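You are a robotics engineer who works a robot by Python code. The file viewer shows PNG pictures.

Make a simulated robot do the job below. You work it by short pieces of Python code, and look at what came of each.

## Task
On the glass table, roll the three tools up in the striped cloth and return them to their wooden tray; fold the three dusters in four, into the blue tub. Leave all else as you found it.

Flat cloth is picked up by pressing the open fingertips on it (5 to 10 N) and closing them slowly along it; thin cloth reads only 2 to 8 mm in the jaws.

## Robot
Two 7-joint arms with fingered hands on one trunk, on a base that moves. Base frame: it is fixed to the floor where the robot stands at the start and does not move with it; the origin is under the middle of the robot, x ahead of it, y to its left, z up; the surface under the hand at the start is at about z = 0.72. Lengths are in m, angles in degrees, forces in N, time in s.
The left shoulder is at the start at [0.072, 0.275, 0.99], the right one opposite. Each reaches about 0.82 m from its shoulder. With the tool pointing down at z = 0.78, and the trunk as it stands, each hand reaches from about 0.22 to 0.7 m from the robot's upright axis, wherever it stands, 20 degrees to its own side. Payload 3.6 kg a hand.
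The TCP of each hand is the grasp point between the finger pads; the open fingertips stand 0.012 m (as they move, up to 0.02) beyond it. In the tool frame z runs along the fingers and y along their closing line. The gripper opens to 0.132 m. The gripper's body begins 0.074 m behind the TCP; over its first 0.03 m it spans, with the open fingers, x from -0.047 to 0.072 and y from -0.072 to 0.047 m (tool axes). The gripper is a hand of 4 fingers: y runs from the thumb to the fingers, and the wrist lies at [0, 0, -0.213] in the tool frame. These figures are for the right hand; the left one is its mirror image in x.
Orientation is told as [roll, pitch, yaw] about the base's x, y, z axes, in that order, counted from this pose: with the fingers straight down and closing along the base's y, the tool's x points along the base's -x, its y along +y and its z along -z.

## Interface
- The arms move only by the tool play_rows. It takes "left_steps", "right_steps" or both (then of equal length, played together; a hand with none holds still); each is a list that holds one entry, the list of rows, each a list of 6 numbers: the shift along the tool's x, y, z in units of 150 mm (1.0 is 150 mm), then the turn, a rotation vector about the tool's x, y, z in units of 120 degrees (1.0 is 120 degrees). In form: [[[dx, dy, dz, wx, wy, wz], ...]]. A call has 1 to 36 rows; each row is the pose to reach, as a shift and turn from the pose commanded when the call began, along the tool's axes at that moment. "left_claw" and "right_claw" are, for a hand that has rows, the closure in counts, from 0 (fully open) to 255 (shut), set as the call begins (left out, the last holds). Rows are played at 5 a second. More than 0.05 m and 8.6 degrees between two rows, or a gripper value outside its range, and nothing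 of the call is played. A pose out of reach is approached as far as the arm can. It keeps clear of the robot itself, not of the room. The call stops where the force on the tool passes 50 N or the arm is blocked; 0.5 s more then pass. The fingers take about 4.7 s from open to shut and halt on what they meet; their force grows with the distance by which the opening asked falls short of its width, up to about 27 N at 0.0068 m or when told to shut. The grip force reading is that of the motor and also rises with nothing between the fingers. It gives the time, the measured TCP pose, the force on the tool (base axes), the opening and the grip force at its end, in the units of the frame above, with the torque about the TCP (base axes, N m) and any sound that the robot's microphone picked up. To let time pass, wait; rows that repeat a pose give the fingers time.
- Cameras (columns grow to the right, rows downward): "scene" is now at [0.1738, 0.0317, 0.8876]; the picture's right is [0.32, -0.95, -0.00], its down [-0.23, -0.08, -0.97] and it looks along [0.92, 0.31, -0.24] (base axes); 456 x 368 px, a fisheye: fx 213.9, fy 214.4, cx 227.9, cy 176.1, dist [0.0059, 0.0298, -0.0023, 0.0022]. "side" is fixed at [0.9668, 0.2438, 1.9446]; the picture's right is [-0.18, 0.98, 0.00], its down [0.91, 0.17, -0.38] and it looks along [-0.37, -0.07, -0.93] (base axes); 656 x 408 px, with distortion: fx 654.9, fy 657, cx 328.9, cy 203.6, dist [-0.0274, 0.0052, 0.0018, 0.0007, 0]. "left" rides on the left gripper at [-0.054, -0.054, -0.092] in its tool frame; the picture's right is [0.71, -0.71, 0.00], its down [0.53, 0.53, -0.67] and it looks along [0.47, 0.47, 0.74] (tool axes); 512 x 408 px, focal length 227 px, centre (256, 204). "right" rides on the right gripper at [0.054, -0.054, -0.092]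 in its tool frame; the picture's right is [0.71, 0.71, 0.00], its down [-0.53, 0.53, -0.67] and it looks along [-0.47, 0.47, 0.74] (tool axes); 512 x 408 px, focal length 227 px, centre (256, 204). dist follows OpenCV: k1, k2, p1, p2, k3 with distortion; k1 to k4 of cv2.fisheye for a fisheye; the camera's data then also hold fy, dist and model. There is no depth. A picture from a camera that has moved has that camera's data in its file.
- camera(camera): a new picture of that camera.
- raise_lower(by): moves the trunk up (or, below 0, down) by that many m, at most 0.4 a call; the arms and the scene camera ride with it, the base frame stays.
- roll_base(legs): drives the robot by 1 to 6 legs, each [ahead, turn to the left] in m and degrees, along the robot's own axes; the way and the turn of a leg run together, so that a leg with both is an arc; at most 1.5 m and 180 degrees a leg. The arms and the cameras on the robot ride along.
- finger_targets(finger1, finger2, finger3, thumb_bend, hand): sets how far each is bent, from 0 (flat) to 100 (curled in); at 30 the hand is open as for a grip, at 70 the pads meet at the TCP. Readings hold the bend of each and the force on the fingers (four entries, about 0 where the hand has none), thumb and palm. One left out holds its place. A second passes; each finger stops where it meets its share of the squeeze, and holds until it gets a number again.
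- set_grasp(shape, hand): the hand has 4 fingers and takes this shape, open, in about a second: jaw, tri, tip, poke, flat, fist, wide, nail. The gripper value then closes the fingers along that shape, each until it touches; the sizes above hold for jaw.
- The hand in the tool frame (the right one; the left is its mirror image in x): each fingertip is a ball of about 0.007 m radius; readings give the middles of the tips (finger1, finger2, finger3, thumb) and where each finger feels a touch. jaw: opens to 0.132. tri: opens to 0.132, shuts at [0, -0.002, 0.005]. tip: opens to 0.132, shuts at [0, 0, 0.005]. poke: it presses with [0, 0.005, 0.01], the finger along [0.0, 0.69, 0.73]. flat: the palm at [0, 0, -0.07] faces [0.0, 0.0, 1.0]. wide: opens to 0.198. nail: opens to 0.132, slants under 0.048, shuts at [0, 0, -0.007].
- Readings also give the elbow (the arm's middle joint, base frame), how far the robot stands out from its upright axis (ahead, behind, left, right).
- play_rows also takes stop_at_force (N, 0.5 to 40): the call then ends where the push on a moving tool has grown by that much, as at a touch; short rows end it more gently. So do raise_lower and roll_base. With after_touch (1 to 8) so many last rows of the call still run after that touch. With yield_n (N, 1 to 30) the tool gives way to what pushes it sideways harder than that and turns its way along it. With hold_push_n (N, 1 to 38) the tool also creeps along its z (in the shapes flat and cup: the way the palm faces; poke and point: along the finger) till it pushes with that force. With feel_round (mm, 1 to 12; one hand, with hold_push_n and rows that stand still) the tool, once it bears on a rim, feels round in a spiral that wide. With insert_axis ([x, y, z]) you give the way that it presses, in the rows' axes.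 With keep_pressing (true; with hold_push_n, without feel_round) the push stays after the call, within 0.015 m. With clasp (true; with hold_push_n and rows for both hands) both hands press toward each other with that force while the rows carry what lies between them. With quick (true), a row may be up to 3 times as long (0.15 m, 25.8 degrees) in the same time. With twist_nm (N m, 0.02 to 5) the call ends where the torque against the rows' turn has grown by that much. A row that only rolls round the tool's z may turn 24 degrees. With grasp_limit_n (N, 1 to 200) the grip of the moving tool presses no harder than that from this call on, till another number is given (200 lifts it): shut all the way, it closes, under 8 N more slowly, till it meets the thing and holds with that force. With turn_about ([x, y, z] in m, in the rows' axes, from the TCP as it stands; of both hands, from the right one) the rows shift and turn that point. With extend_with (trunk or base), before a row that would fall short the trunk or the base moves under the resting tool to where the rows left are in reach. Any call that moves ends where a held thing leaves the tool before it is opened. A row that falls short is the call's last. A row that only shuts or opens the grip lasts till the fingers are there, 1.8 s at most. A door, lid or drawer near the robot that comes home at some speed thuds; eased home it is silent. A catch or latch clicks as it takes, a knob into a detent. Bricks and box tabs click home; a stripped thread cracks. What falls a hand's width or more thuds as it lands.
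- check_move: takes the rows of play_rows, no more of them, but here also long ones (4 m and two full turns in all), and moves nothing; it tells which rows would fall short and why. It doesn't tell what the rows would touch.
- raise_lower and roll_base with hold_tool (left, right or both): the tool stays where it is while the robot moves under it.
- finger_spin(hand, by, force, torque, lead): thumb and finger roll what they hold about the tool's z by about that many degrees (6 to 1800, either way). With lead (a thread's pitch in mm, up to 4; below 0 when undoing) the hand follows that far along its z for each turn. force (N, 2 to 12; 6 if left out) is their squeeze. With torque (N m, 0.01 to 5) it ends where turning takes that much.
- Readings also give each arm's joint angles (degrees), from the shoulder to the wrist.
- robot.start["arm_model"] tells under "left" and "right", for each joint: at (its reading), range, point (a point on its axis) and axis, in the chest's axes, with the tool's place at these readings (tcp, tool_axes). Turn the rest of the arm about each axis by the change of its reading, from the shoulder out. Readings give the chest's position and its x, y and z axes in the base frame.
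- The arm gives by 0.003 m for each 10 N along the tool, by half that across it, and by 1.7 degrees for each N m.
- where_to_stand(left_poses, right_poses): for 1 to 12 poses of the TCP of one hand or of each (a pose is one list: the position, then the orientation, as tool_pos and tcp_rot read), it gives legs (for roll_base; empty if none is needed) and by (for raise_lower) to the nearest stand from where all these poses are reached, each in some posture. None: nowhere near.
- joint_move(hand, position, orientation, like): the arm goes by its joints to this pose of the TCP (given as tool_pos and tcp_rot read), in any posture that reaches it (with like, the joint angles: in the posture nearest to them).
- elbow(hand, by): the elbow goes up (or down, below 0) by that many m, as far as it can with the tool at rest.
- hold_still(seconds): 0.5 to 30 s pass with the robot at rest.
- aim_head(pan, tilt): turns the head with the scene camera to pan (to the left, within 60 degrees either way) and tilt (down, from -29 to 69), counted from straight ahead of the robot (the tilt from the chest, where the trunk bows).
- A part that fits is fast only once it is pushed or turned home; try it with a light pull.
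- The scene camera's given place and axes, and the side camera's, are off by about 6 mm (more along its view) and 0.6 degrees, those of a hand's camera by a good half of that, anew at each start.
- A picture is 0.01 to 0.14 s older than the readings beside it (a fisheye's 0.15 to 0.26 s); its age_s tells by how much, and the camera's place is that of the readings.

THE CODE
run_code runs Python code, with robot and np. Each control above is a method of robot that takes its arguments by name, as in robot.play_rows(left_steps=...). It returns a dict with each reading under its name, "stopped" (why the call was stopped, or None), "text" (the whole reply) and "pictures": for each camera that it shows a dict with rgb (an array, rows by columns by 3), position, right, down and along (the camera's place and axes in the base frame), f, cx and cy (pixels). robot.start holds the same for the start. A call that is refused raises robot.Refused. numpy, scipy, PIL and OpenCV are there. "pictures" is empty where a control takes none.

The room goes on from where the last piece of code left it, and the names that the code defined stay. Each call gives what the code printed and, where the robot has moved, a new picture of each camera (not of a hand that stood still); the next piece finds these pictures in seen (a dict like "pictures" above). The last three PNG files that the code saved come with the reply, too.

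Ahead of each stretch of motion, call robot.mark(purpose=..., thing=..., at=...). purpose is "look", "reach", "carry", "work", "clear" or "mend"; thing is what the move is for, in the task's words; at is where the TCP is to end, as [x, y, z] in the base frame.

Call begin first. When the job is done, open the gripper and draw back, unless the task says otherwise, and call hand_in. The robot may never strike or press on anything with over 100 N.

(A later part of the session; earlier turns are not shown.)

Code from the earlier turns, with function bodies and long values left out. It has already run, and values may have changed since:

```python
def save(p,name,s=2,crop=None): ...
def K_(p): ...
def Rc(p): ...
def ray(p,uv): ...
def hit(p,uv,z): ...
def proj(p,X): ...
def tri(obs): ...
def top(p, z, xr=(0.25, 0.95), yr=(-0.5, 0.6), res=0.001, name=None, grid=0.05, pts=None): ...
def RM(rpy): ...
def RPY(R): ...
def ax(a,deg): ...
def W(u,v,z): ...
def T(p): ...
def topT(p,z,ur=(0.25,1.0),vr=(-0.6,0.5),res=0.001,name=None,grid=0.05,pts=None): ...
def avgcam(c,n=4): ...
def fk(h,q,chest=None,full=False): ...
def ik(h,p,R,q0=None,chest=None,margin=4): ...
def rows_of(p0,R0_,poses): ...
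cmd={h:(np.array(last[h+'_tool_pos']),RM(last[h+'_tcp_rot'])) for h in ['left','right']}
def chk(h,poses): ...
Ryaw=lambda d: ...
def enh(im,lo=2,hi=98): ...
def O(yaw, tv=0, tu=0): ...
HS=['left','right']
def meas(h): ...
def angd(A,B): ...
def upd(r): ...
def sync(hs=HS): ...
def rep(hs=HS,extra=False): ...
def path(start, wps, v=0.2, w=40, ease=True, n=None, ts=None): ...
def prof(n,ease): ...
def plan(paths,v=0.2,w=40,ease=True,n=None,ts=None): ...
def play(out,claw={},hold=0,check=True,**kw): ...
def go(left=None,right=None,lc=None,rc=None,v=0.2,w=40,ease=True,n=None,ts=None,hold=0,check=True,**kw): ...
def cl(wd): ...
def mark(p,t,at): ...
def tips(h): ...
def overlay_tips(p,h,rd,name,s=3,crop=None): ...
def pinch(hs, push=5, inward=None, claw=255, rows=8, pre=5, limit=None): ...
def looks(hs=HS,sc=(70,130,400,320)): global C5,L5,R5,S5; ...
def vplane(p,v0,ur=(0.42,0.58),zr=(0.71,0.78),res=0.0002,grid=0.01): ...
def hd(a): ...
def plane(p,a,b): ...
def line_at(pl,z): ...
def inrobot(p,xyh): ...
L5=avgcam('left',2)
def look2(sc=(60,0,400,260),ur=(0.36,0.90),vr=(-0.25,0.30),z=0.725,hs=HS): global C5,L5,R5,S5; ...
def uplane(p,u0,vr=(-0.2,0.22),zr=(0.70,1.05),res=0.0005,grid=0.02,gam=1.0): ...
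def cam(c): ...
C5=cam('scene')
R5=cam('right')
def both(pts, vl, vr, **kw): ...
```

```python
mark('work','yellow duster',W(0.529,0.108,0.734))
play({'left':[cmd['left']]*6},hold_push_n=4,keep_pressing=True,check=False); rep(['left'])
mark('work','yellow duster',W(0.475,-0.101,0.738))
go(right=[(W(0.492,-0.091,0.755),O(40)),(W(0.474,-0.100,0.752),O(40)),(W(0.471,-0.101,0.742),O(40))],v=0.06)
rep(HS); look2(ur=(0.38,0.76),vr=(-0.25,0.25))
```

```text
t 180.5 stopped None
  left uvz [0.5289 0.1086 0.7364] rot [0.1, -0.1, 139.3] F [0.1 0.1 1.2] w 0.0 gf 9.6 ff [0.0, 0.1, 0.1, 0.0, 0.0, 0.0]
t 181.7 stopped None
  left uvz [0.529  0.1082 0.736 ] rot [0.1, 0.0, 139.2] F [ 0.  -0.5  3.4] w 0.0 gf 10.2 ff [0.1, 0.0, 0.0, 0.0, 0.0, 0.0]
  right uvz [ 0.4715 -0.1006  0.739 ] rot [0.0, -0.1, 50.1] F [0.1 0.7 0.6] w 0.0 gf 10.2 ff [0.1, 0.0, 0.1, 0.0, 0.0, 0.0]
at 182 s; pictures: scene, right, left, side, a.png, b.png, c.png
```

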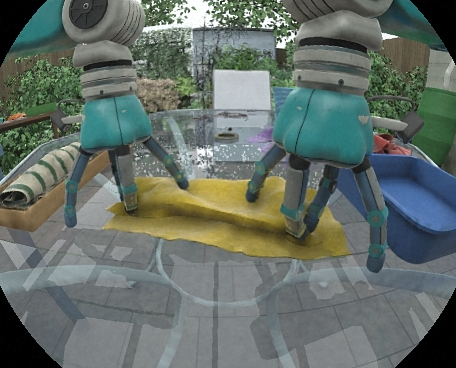

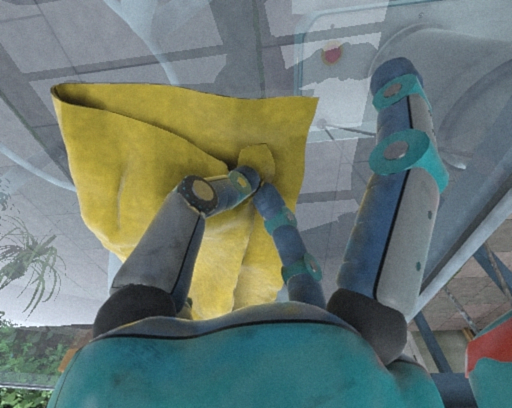

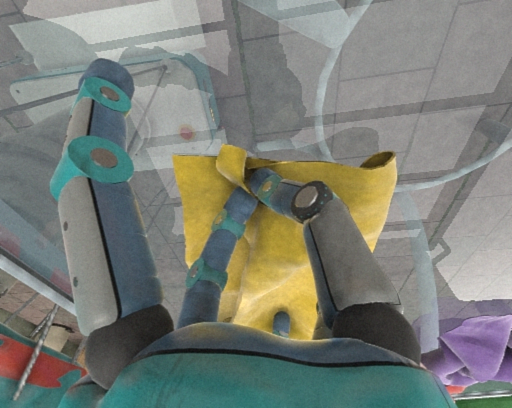

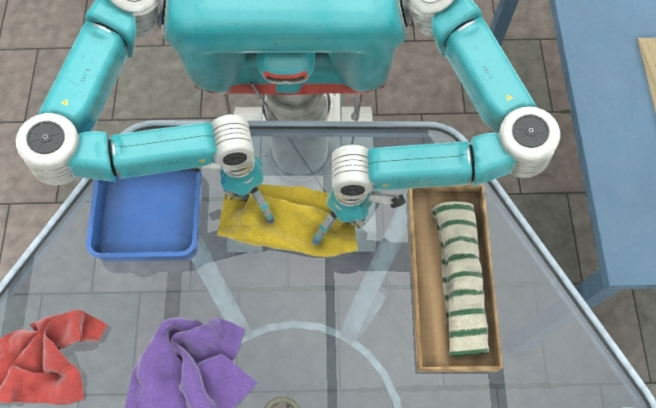

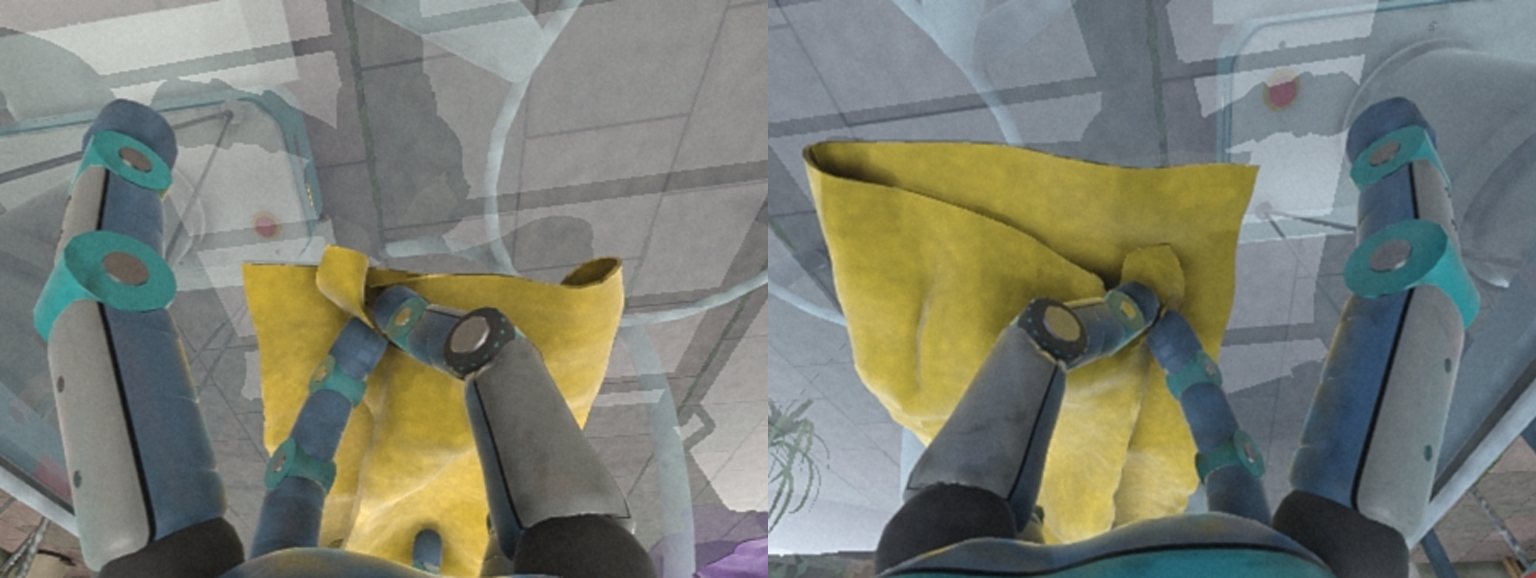

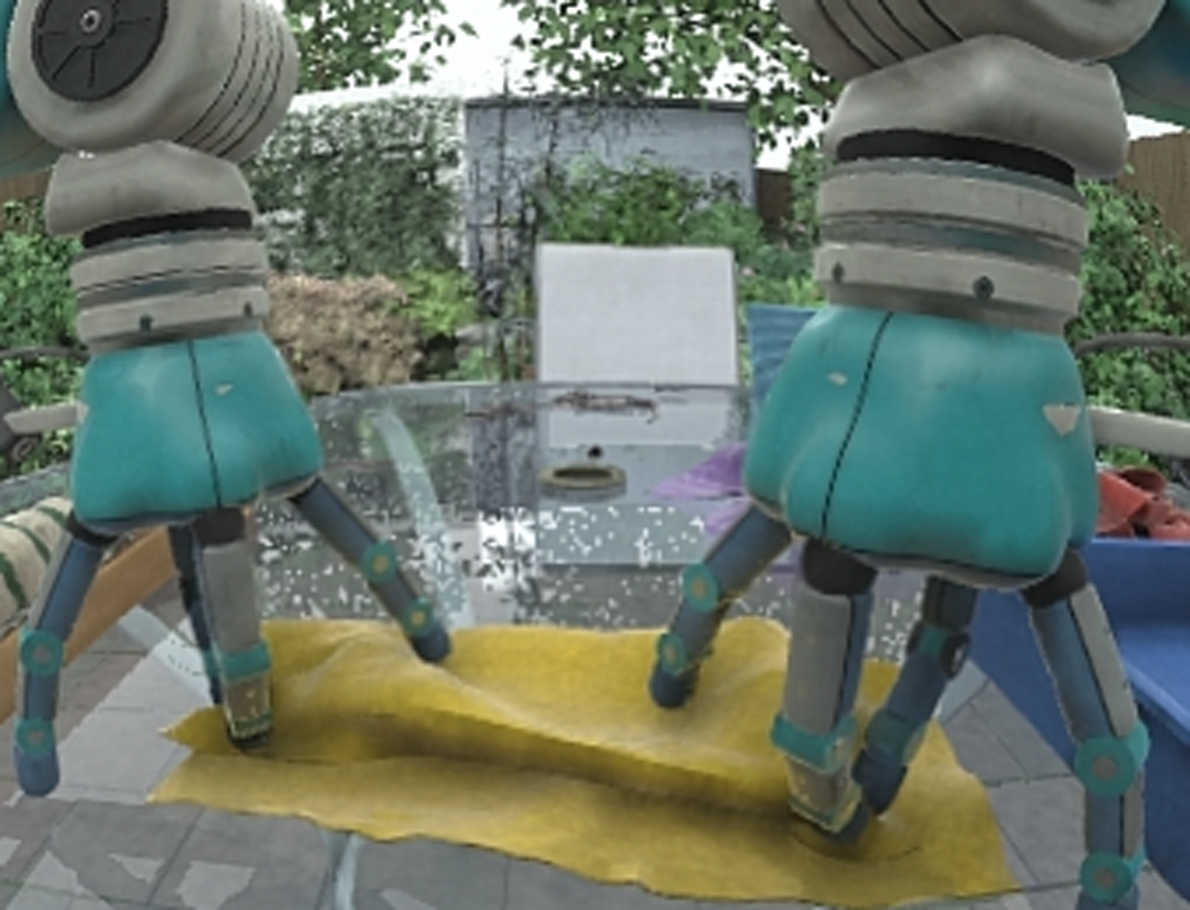

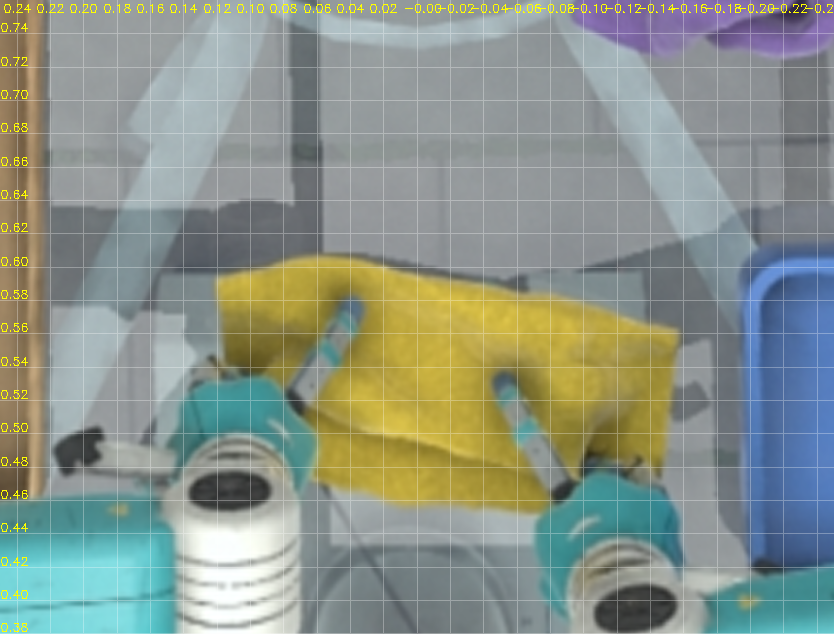

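```python
print('C left',T(hit(L5,(173,155),0.723)),'D right',T(hit(R5,(318.5,97.5),0.720)))
mark('work','yellow duster',W(0.4715,-0.1006,0.732))
play({'right':[cmd['right']]*6},hold_push_n=4,keep_pressing=True,check=False); rep(HS)
mark('work','yellow duster',W(0.500,0.112,0.742))
cmd['left']=meas('left')
go(left=[(W(0.524,0.109,0.756),O(-231)),(W(0.502,0.111,0.756),O(-232)),(W(0.497,0.111,0.744),O(-232))],v=0.06)
rep(HS); look2(ur=(0.38,0.76),vr=(-0.25,0.25))
```

```text
C left [0.48834877 0.12989175 0.723     ] D right [ 0.43805099 -0.14098103  0.72      ]
t 183.1 stopped None
  left uvz [0.529  0.1081 0.7359] rot [0.1, 0.0, 139.2] F [-0.  -0.2  3.7] w 0.0 gf 10.3 ff [0.0, 0.0, 0.1, 0.0, 0.1, 0.0]
  right uvz [ 0.4714 -0.1003  0.7348] rot [0.0, 0.0, 50.1] F [-0.  -0.2  2.3] w 0.0 gf 10.3 ff [0.0, 0.1, 0.1, 0.0, 0.1, 0.0]
t 185.3 stopped None
  left uvz [0.4974 0.1116 0.7427] rot [0.1, -0.1, 138.8] F [-0.2 -0.3  0.1] w 0.0 gf 9.9 ff [0.0, 0.0, 0.0, 0.1, 0.0, 0.1]
  right uvz [ 0.4715 -0.1002  0.7339] rot [0.0, 0.0, 50.2] F [-0.7 -0.6  3.7] w 0.0 gf 10.5 ff [0.1, 0.0, 0.0, 0.0, 0.1, 0.1]
at 185 s; pictures: scene, right, left, side, a.png, b.png, c.png
```

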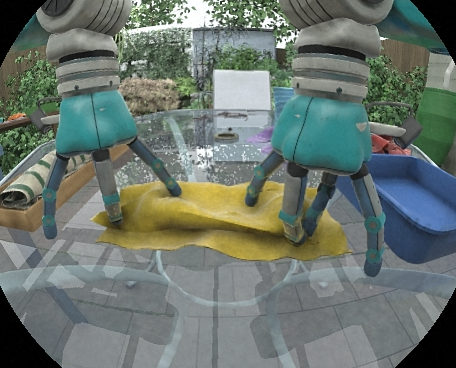

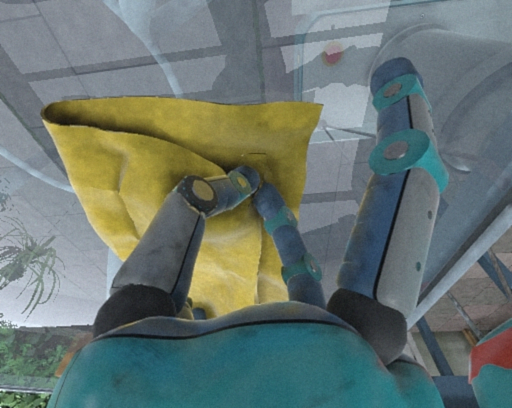

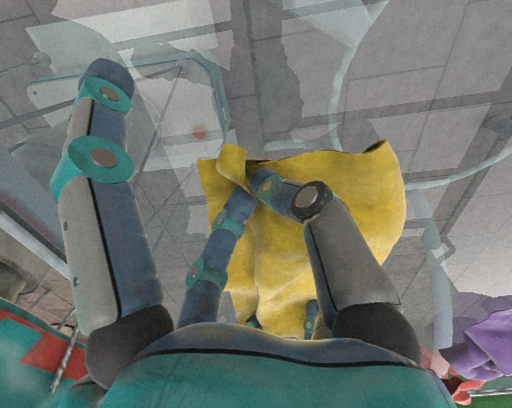

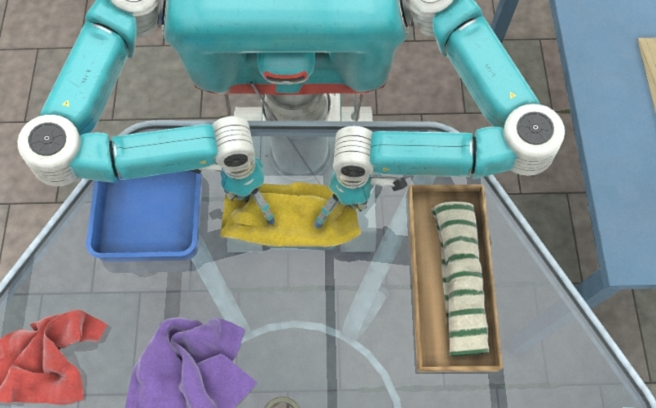

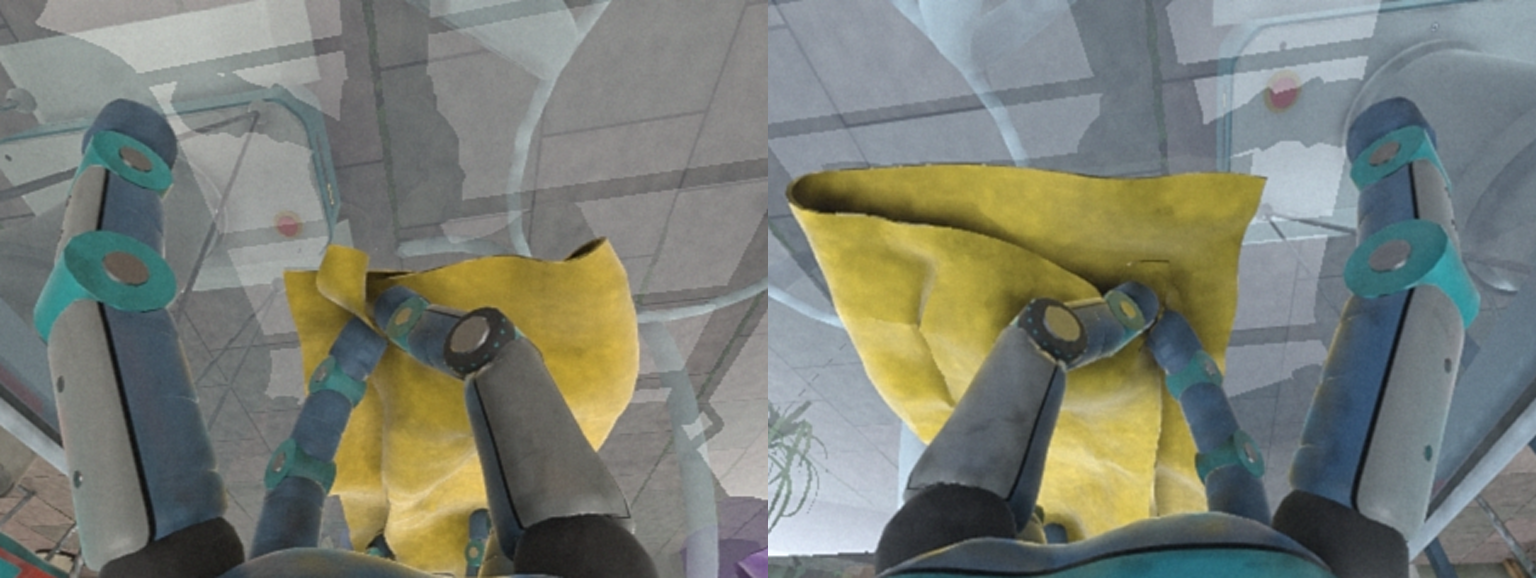

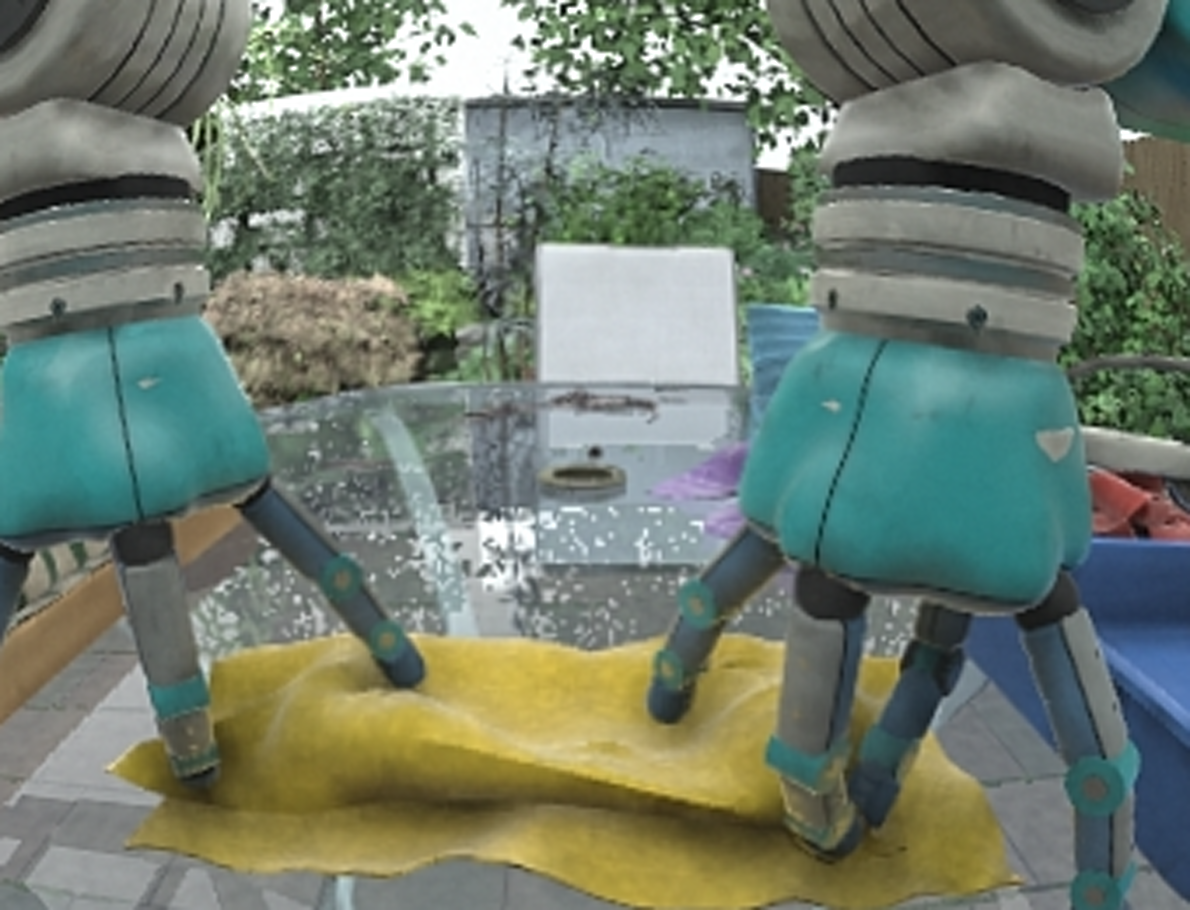

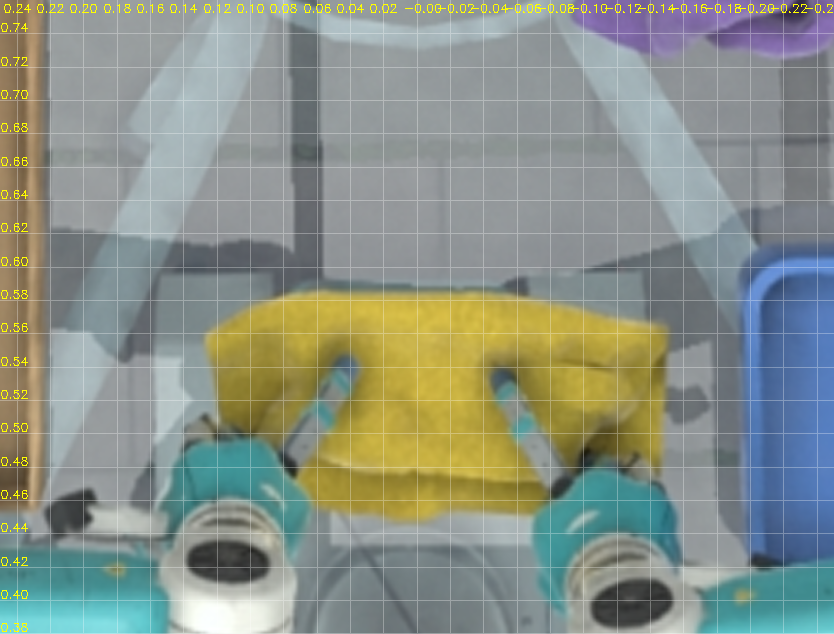

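```python
L6=avgcam('left',6)
save(L6,'a.png',5,(180,110,430,260))
print('C',T(hit(L6,(197,159),0.723)),'end',T(hit(L6,(387,140),0.730)),T(hit(L6,(365,153),0.728)),'tip',T(hit(L6,(222,145),0.738)))
S6=avgcam('side',6); save(S6,'b.png',6,(205,165,385,265))
```

```text
C [0.46637425 0.12607331 0.723     ] end [0.56542296 0.12969956 0.73      ] [0.55703046 0.12228834 0.728     ] tip [0.48560219 0.14036666 0.738     ]
at 185 s; pictures: a.png, b.png
```

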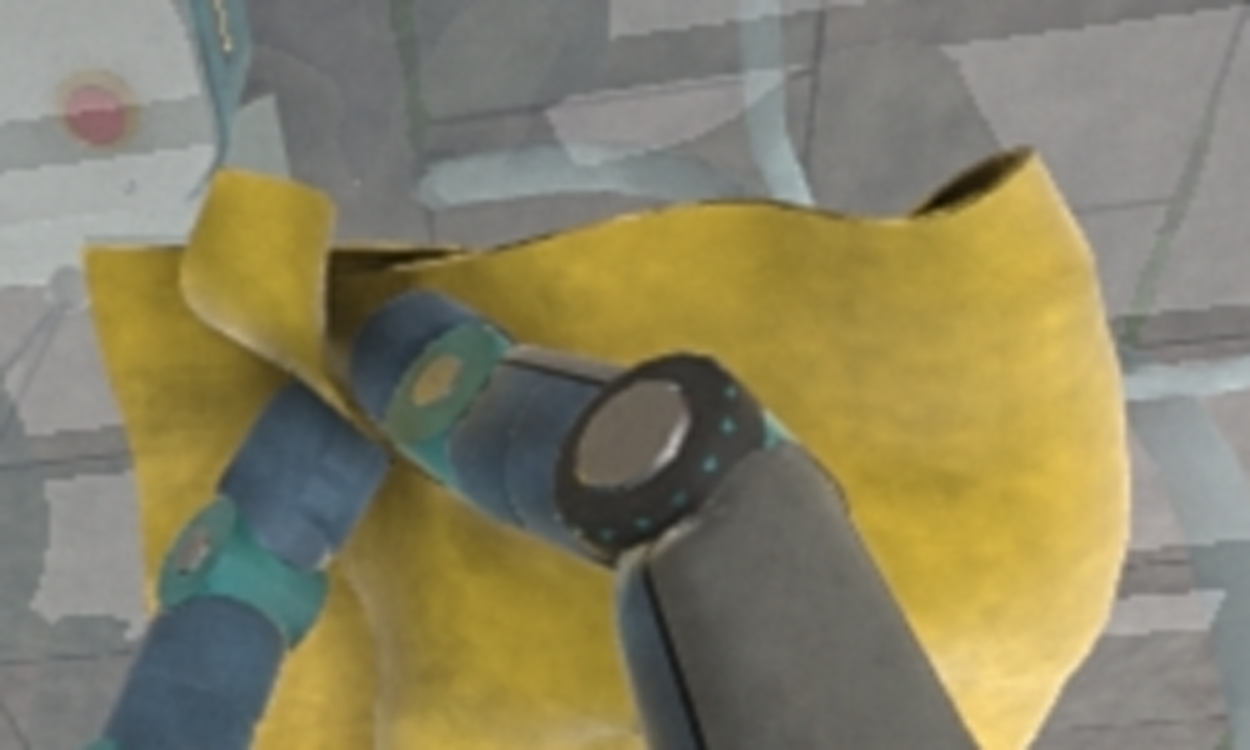

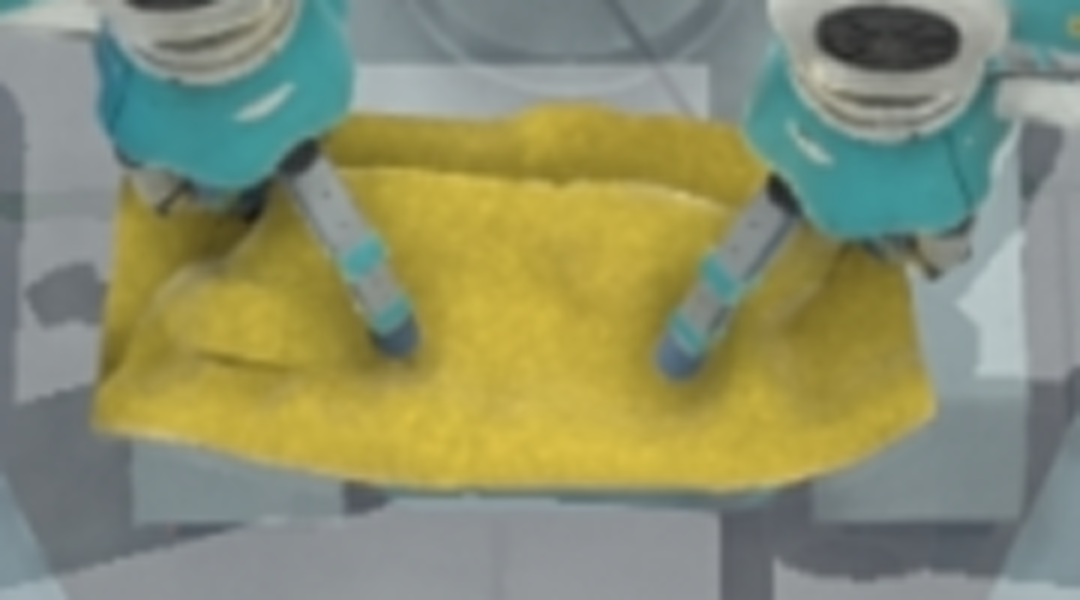

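```python
mark('clear','yellow duster',W(0.49,0.0,0.80))
cmd['right']=meas('right')
go(left=[(W(0.494,0.109,0.7385),O(-232))],right=[(W(0.468,-0.102,0.7375),O(40))],lc=cl(0.030),rc=cl(0.030),n=3,hold=4)
rep(HS)
go(left=[(W(0.488,0.114,0.750),O(-232)),(W(0.485,0.125,0.80),O(-232))],right=[(W(0.462,-0.107,0.749),O(40)),(W(0.462,-0.112,0.80),O(40))],v=0.08)
rep(HS); look2(ur=(0.38,0.76),vr=(-0.25,0.25))
```

```text
t 186.8 stopped None
  left uvz [0.495  0.1095 0.7361] rot [0.1, -0.1, 138.8] F [-0.1  0.1  0.3] w 0.0311 gf 0.1 ff [0.0, 0.0, 0.0, 0.1, 0.0, 0.0]
  right uvz [ 0.4683 -0.103   0.736 ] rot [0.0, 0.0, 50.1] F [-0.1 -0.1  0.1] w 0.0308 gf 0.1 ff [0.0, 0.0, 0.0, 0.0, 0.0, 0.1]
t 188.4 stopped None
  left uvz [0.4861 0.1254 0.7979] rot [0.2, 0.0, 138.8] F [-0.2  0.   0.1] w 0.0311 gf 0.0 ff [0.0, 0.0, 0.0, 0.0, 0.0, 0.0]
  right uvz [ 0.4621 -0.1127  0.7988] rot [0.0, 0.1, 50.6] F [-0.4 -0.3  0.1] w 0.0308 gf 0.0 ff [0.0, 0.0, 0.0, 0.0, 0.1, 0.0]
at 188 s; pictures: scene, right, left, side, a.png, b.png, c.png
```

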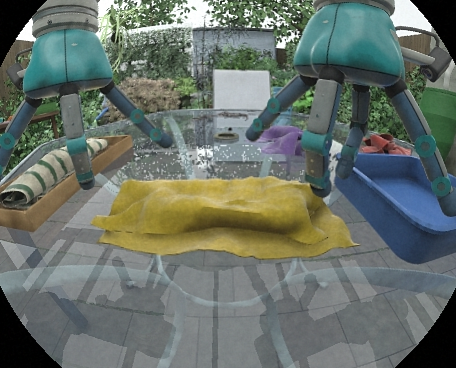

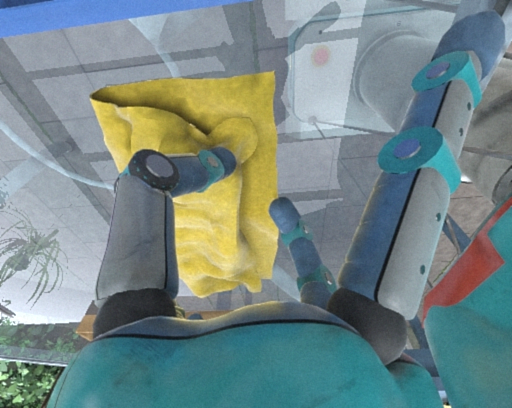

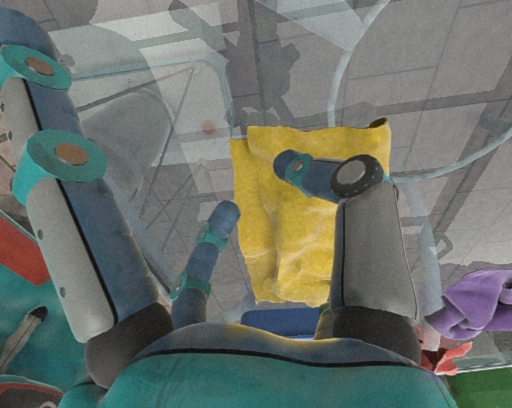

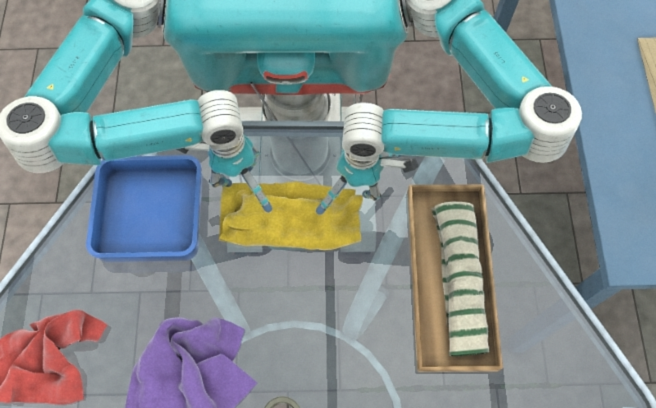

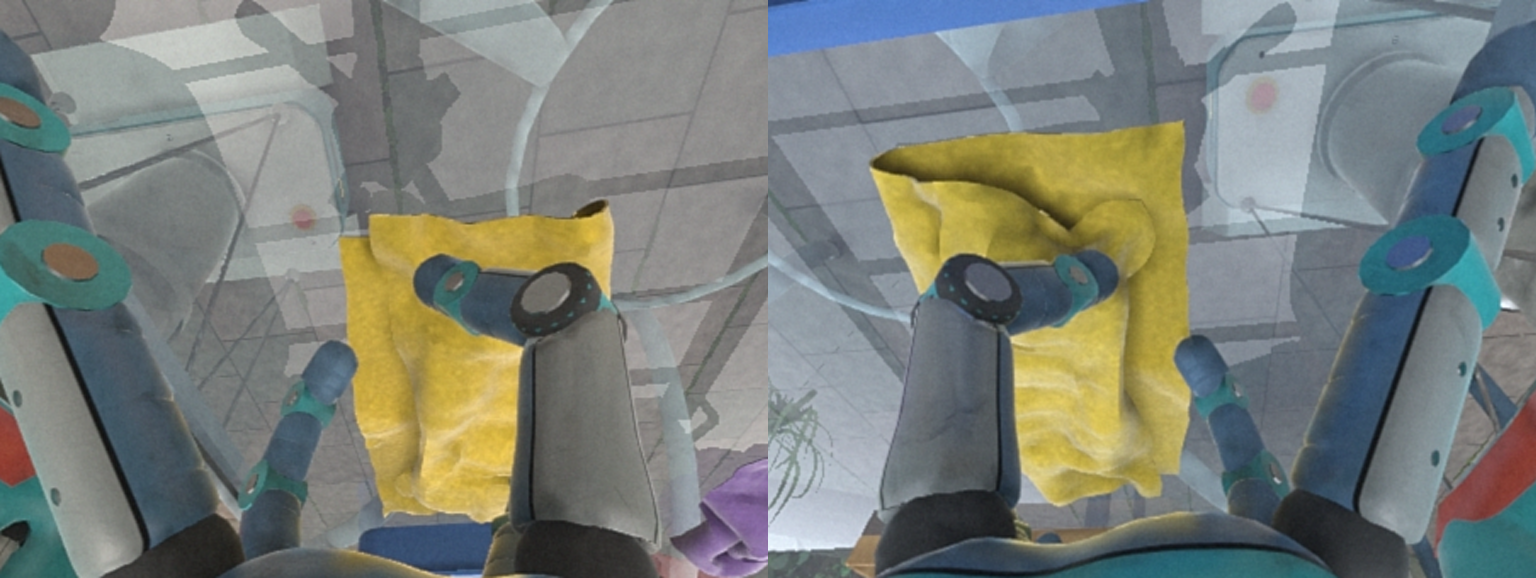

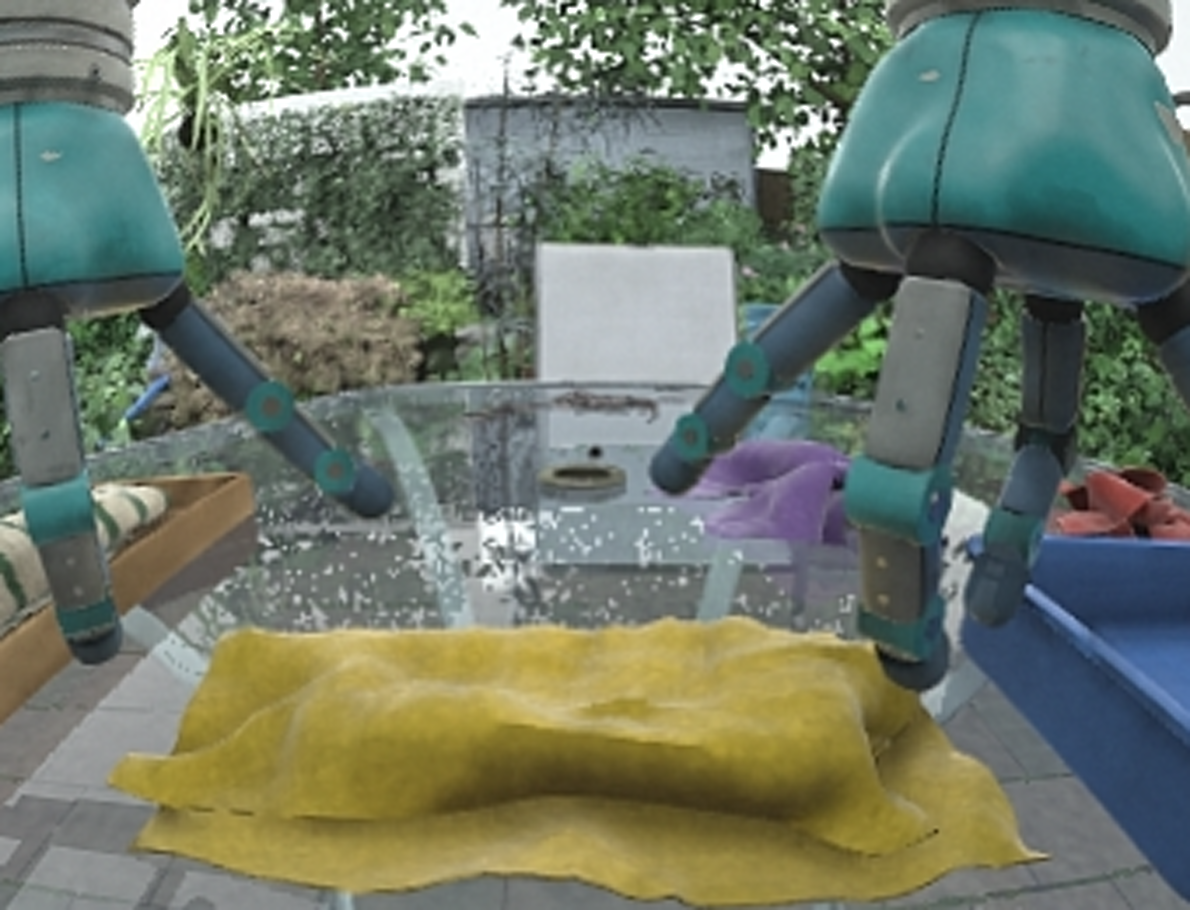

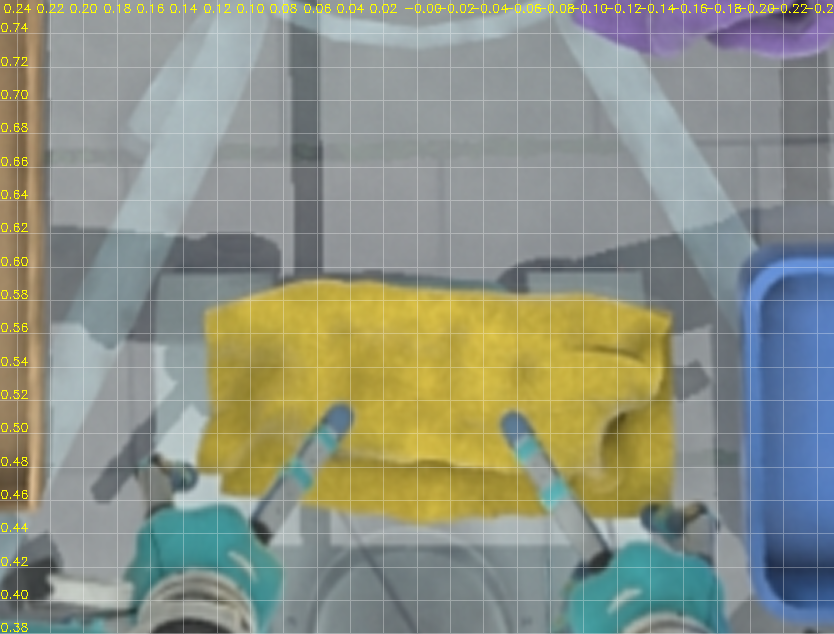

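```python
R6=avgcam('right',6); L6=avgcam('left',6); C6=avgcam('scene',6)
save(R6,'a.png',5,(80,55,300,200))
topT(R6,0.722,ur=(0.42,0.62),vr=(-0.18,0.02),res=0.0003,name='b.png',grid=0.02)
save(C6,'c.png',8,(250,170,380,265))
print('D',T(hit(R6,(274,72),0.720)),'tongue',T(hit(R6,(255,135),0.723)),T(hit(R6,(240,118),0.723)))
print('C',T(hit(L6,(230,140),0.723)),'top',T(hit(L6,(248,127),0.730)))
```

```text
D [ 0.4457963  -0.15292569  0.72      ] tongue [ 0.46207997 -0.11144424  0.723     ] [ 0.47198573 -0.12560988  0.723     ]
C [0.4653113  0.12276188 0.723     ] top [0.48153788 0.1346127  0.73      ]
at 188 s; pictures: a.png, b.png, c.png
```

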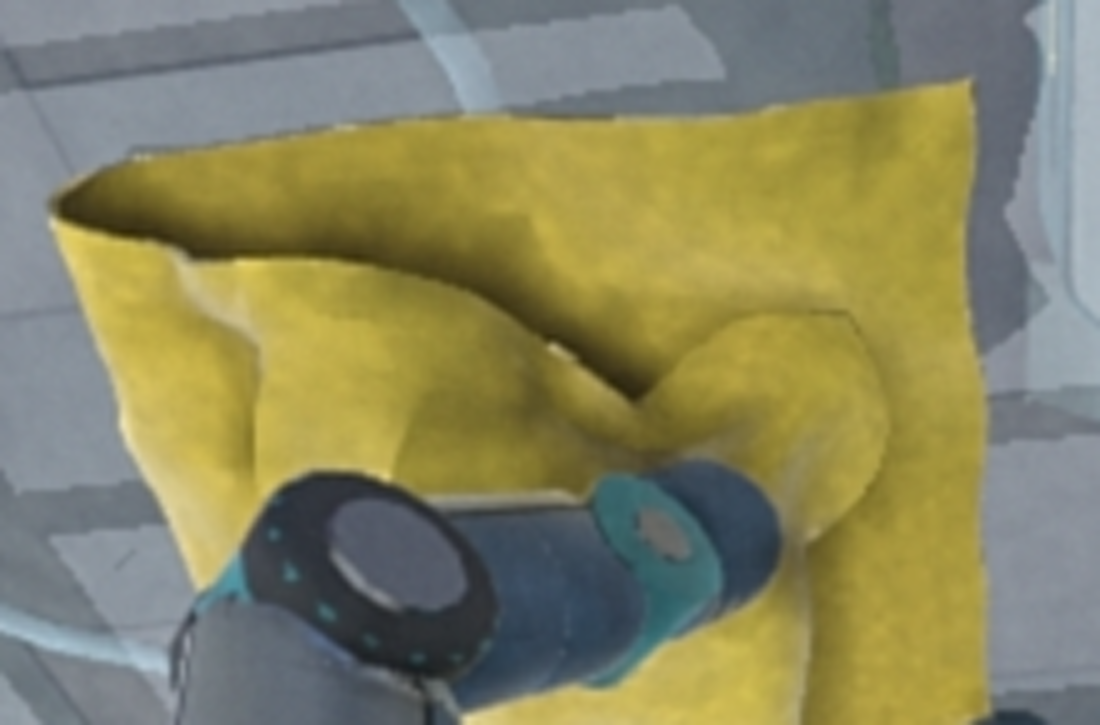

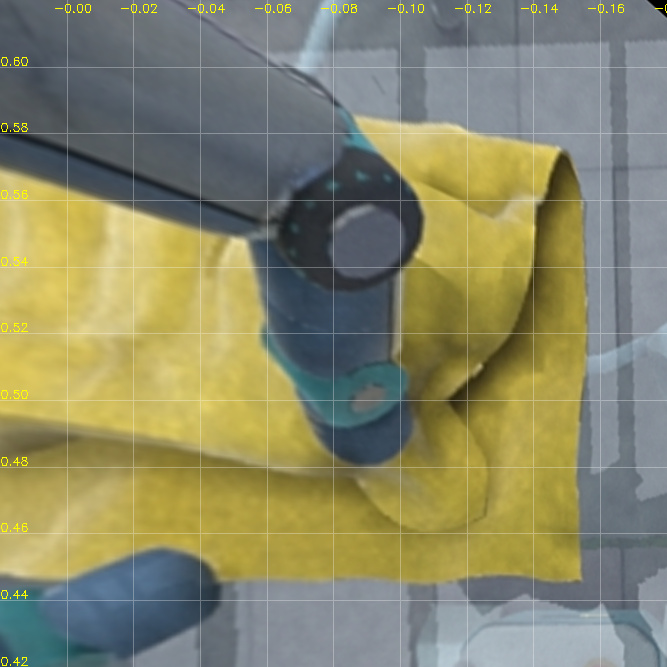

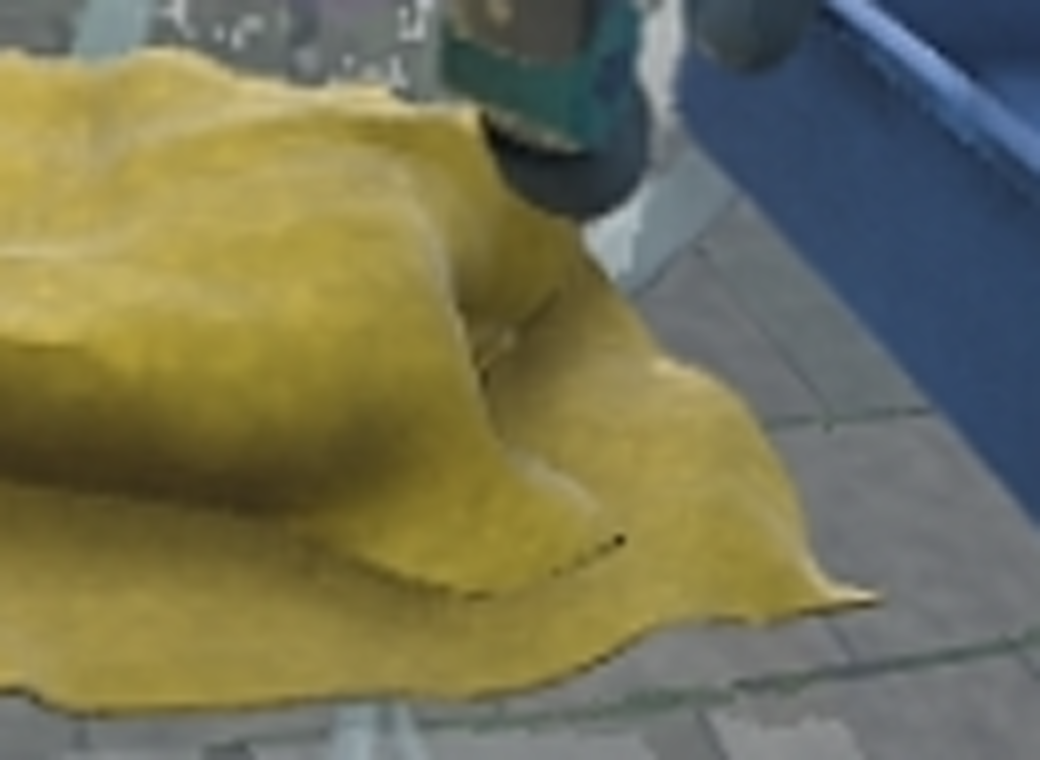

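```python
mark('work','yellow duster',W(0.475,-0.118,0.735))
RS=O(15,0,20)
tipoff=T(RS@np.array([0,0.009,0.006]))-T(np.zeros(3))
print(tipoff)
p0=np.array([0.474,-0.111,0.720+0.007+0.004])-tipoff
print(p0)
go(left=[(W(0.492,0.112,0.741),O(-232))],right=[(W(p0[0],p0[1],0.765),O(20,0,16)),(W(*(p0+[0,0,0.004])),RS)],lc=cl(0.004),rc=cl(0.004),v=0.08,w=30)
rep(HS,True); print(tips('right')); look2(ur=(0.38,0.76),vr=(-0.25,0.25))
```

```text
[-0.00232937  0.00611694 -0.00861145]
[ 0.47632937 -0.11711694  0.73961145]
t 190.1 stopped None
  left uvz [0.4929 0.1123 0.7386] rot [0.1, -0.1, 138.8] F [-0.1  0.   0.3] w 0.0043 gf 0.1 ff [0.1, 0.0, 0.0, 0.0, 0.0, 0.0]
    tips [[-0.0961, 0.0, -0.0087], [0.0001, 0.0077, 0.0054], [0.0943, 0.0001, -0.0076], [-0.0005, -0.0093, 0.0046]] bend [5.0, 69.0, 6.0, 69.0] q [88.4, 49.7, -78.1, 125.9, 86.5, -83.2, -47.1]
  right uvz [ 0.4762 -0.1174  0.742 ] rot [-19.5, 4.9, 24.6] F [-0.4 -0.1  0.4] w 0.0049 gf 0.1 ff [0.0, 0.1, 0.0, 0.0, 0.0, 0.0]
    tips [[0.094, -0.0009, -0.0079], [0.0003, 0.0083, 0.0052], [-0.0959, 0.0004, -0.0104], [-0.0009, -0.008, 0.0048]] bend [6.0, 69.0, 6.0, 68.0] q [99.9, 31.5, -87.1, 116.1, 94.1, -95.1, -0.6]
[[ 0.38563921 -0.13847578  0.75774817]
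 [ 0.47381272 -0.11172951  0.73438133]
 [ 0.56871795 -0.09002486  0.74344313]
 [ 0.47918999 -0.12608045  0.74007568]]
at 190 s; pictures: scene, right, left, side, a.png, b.png, c.png
```

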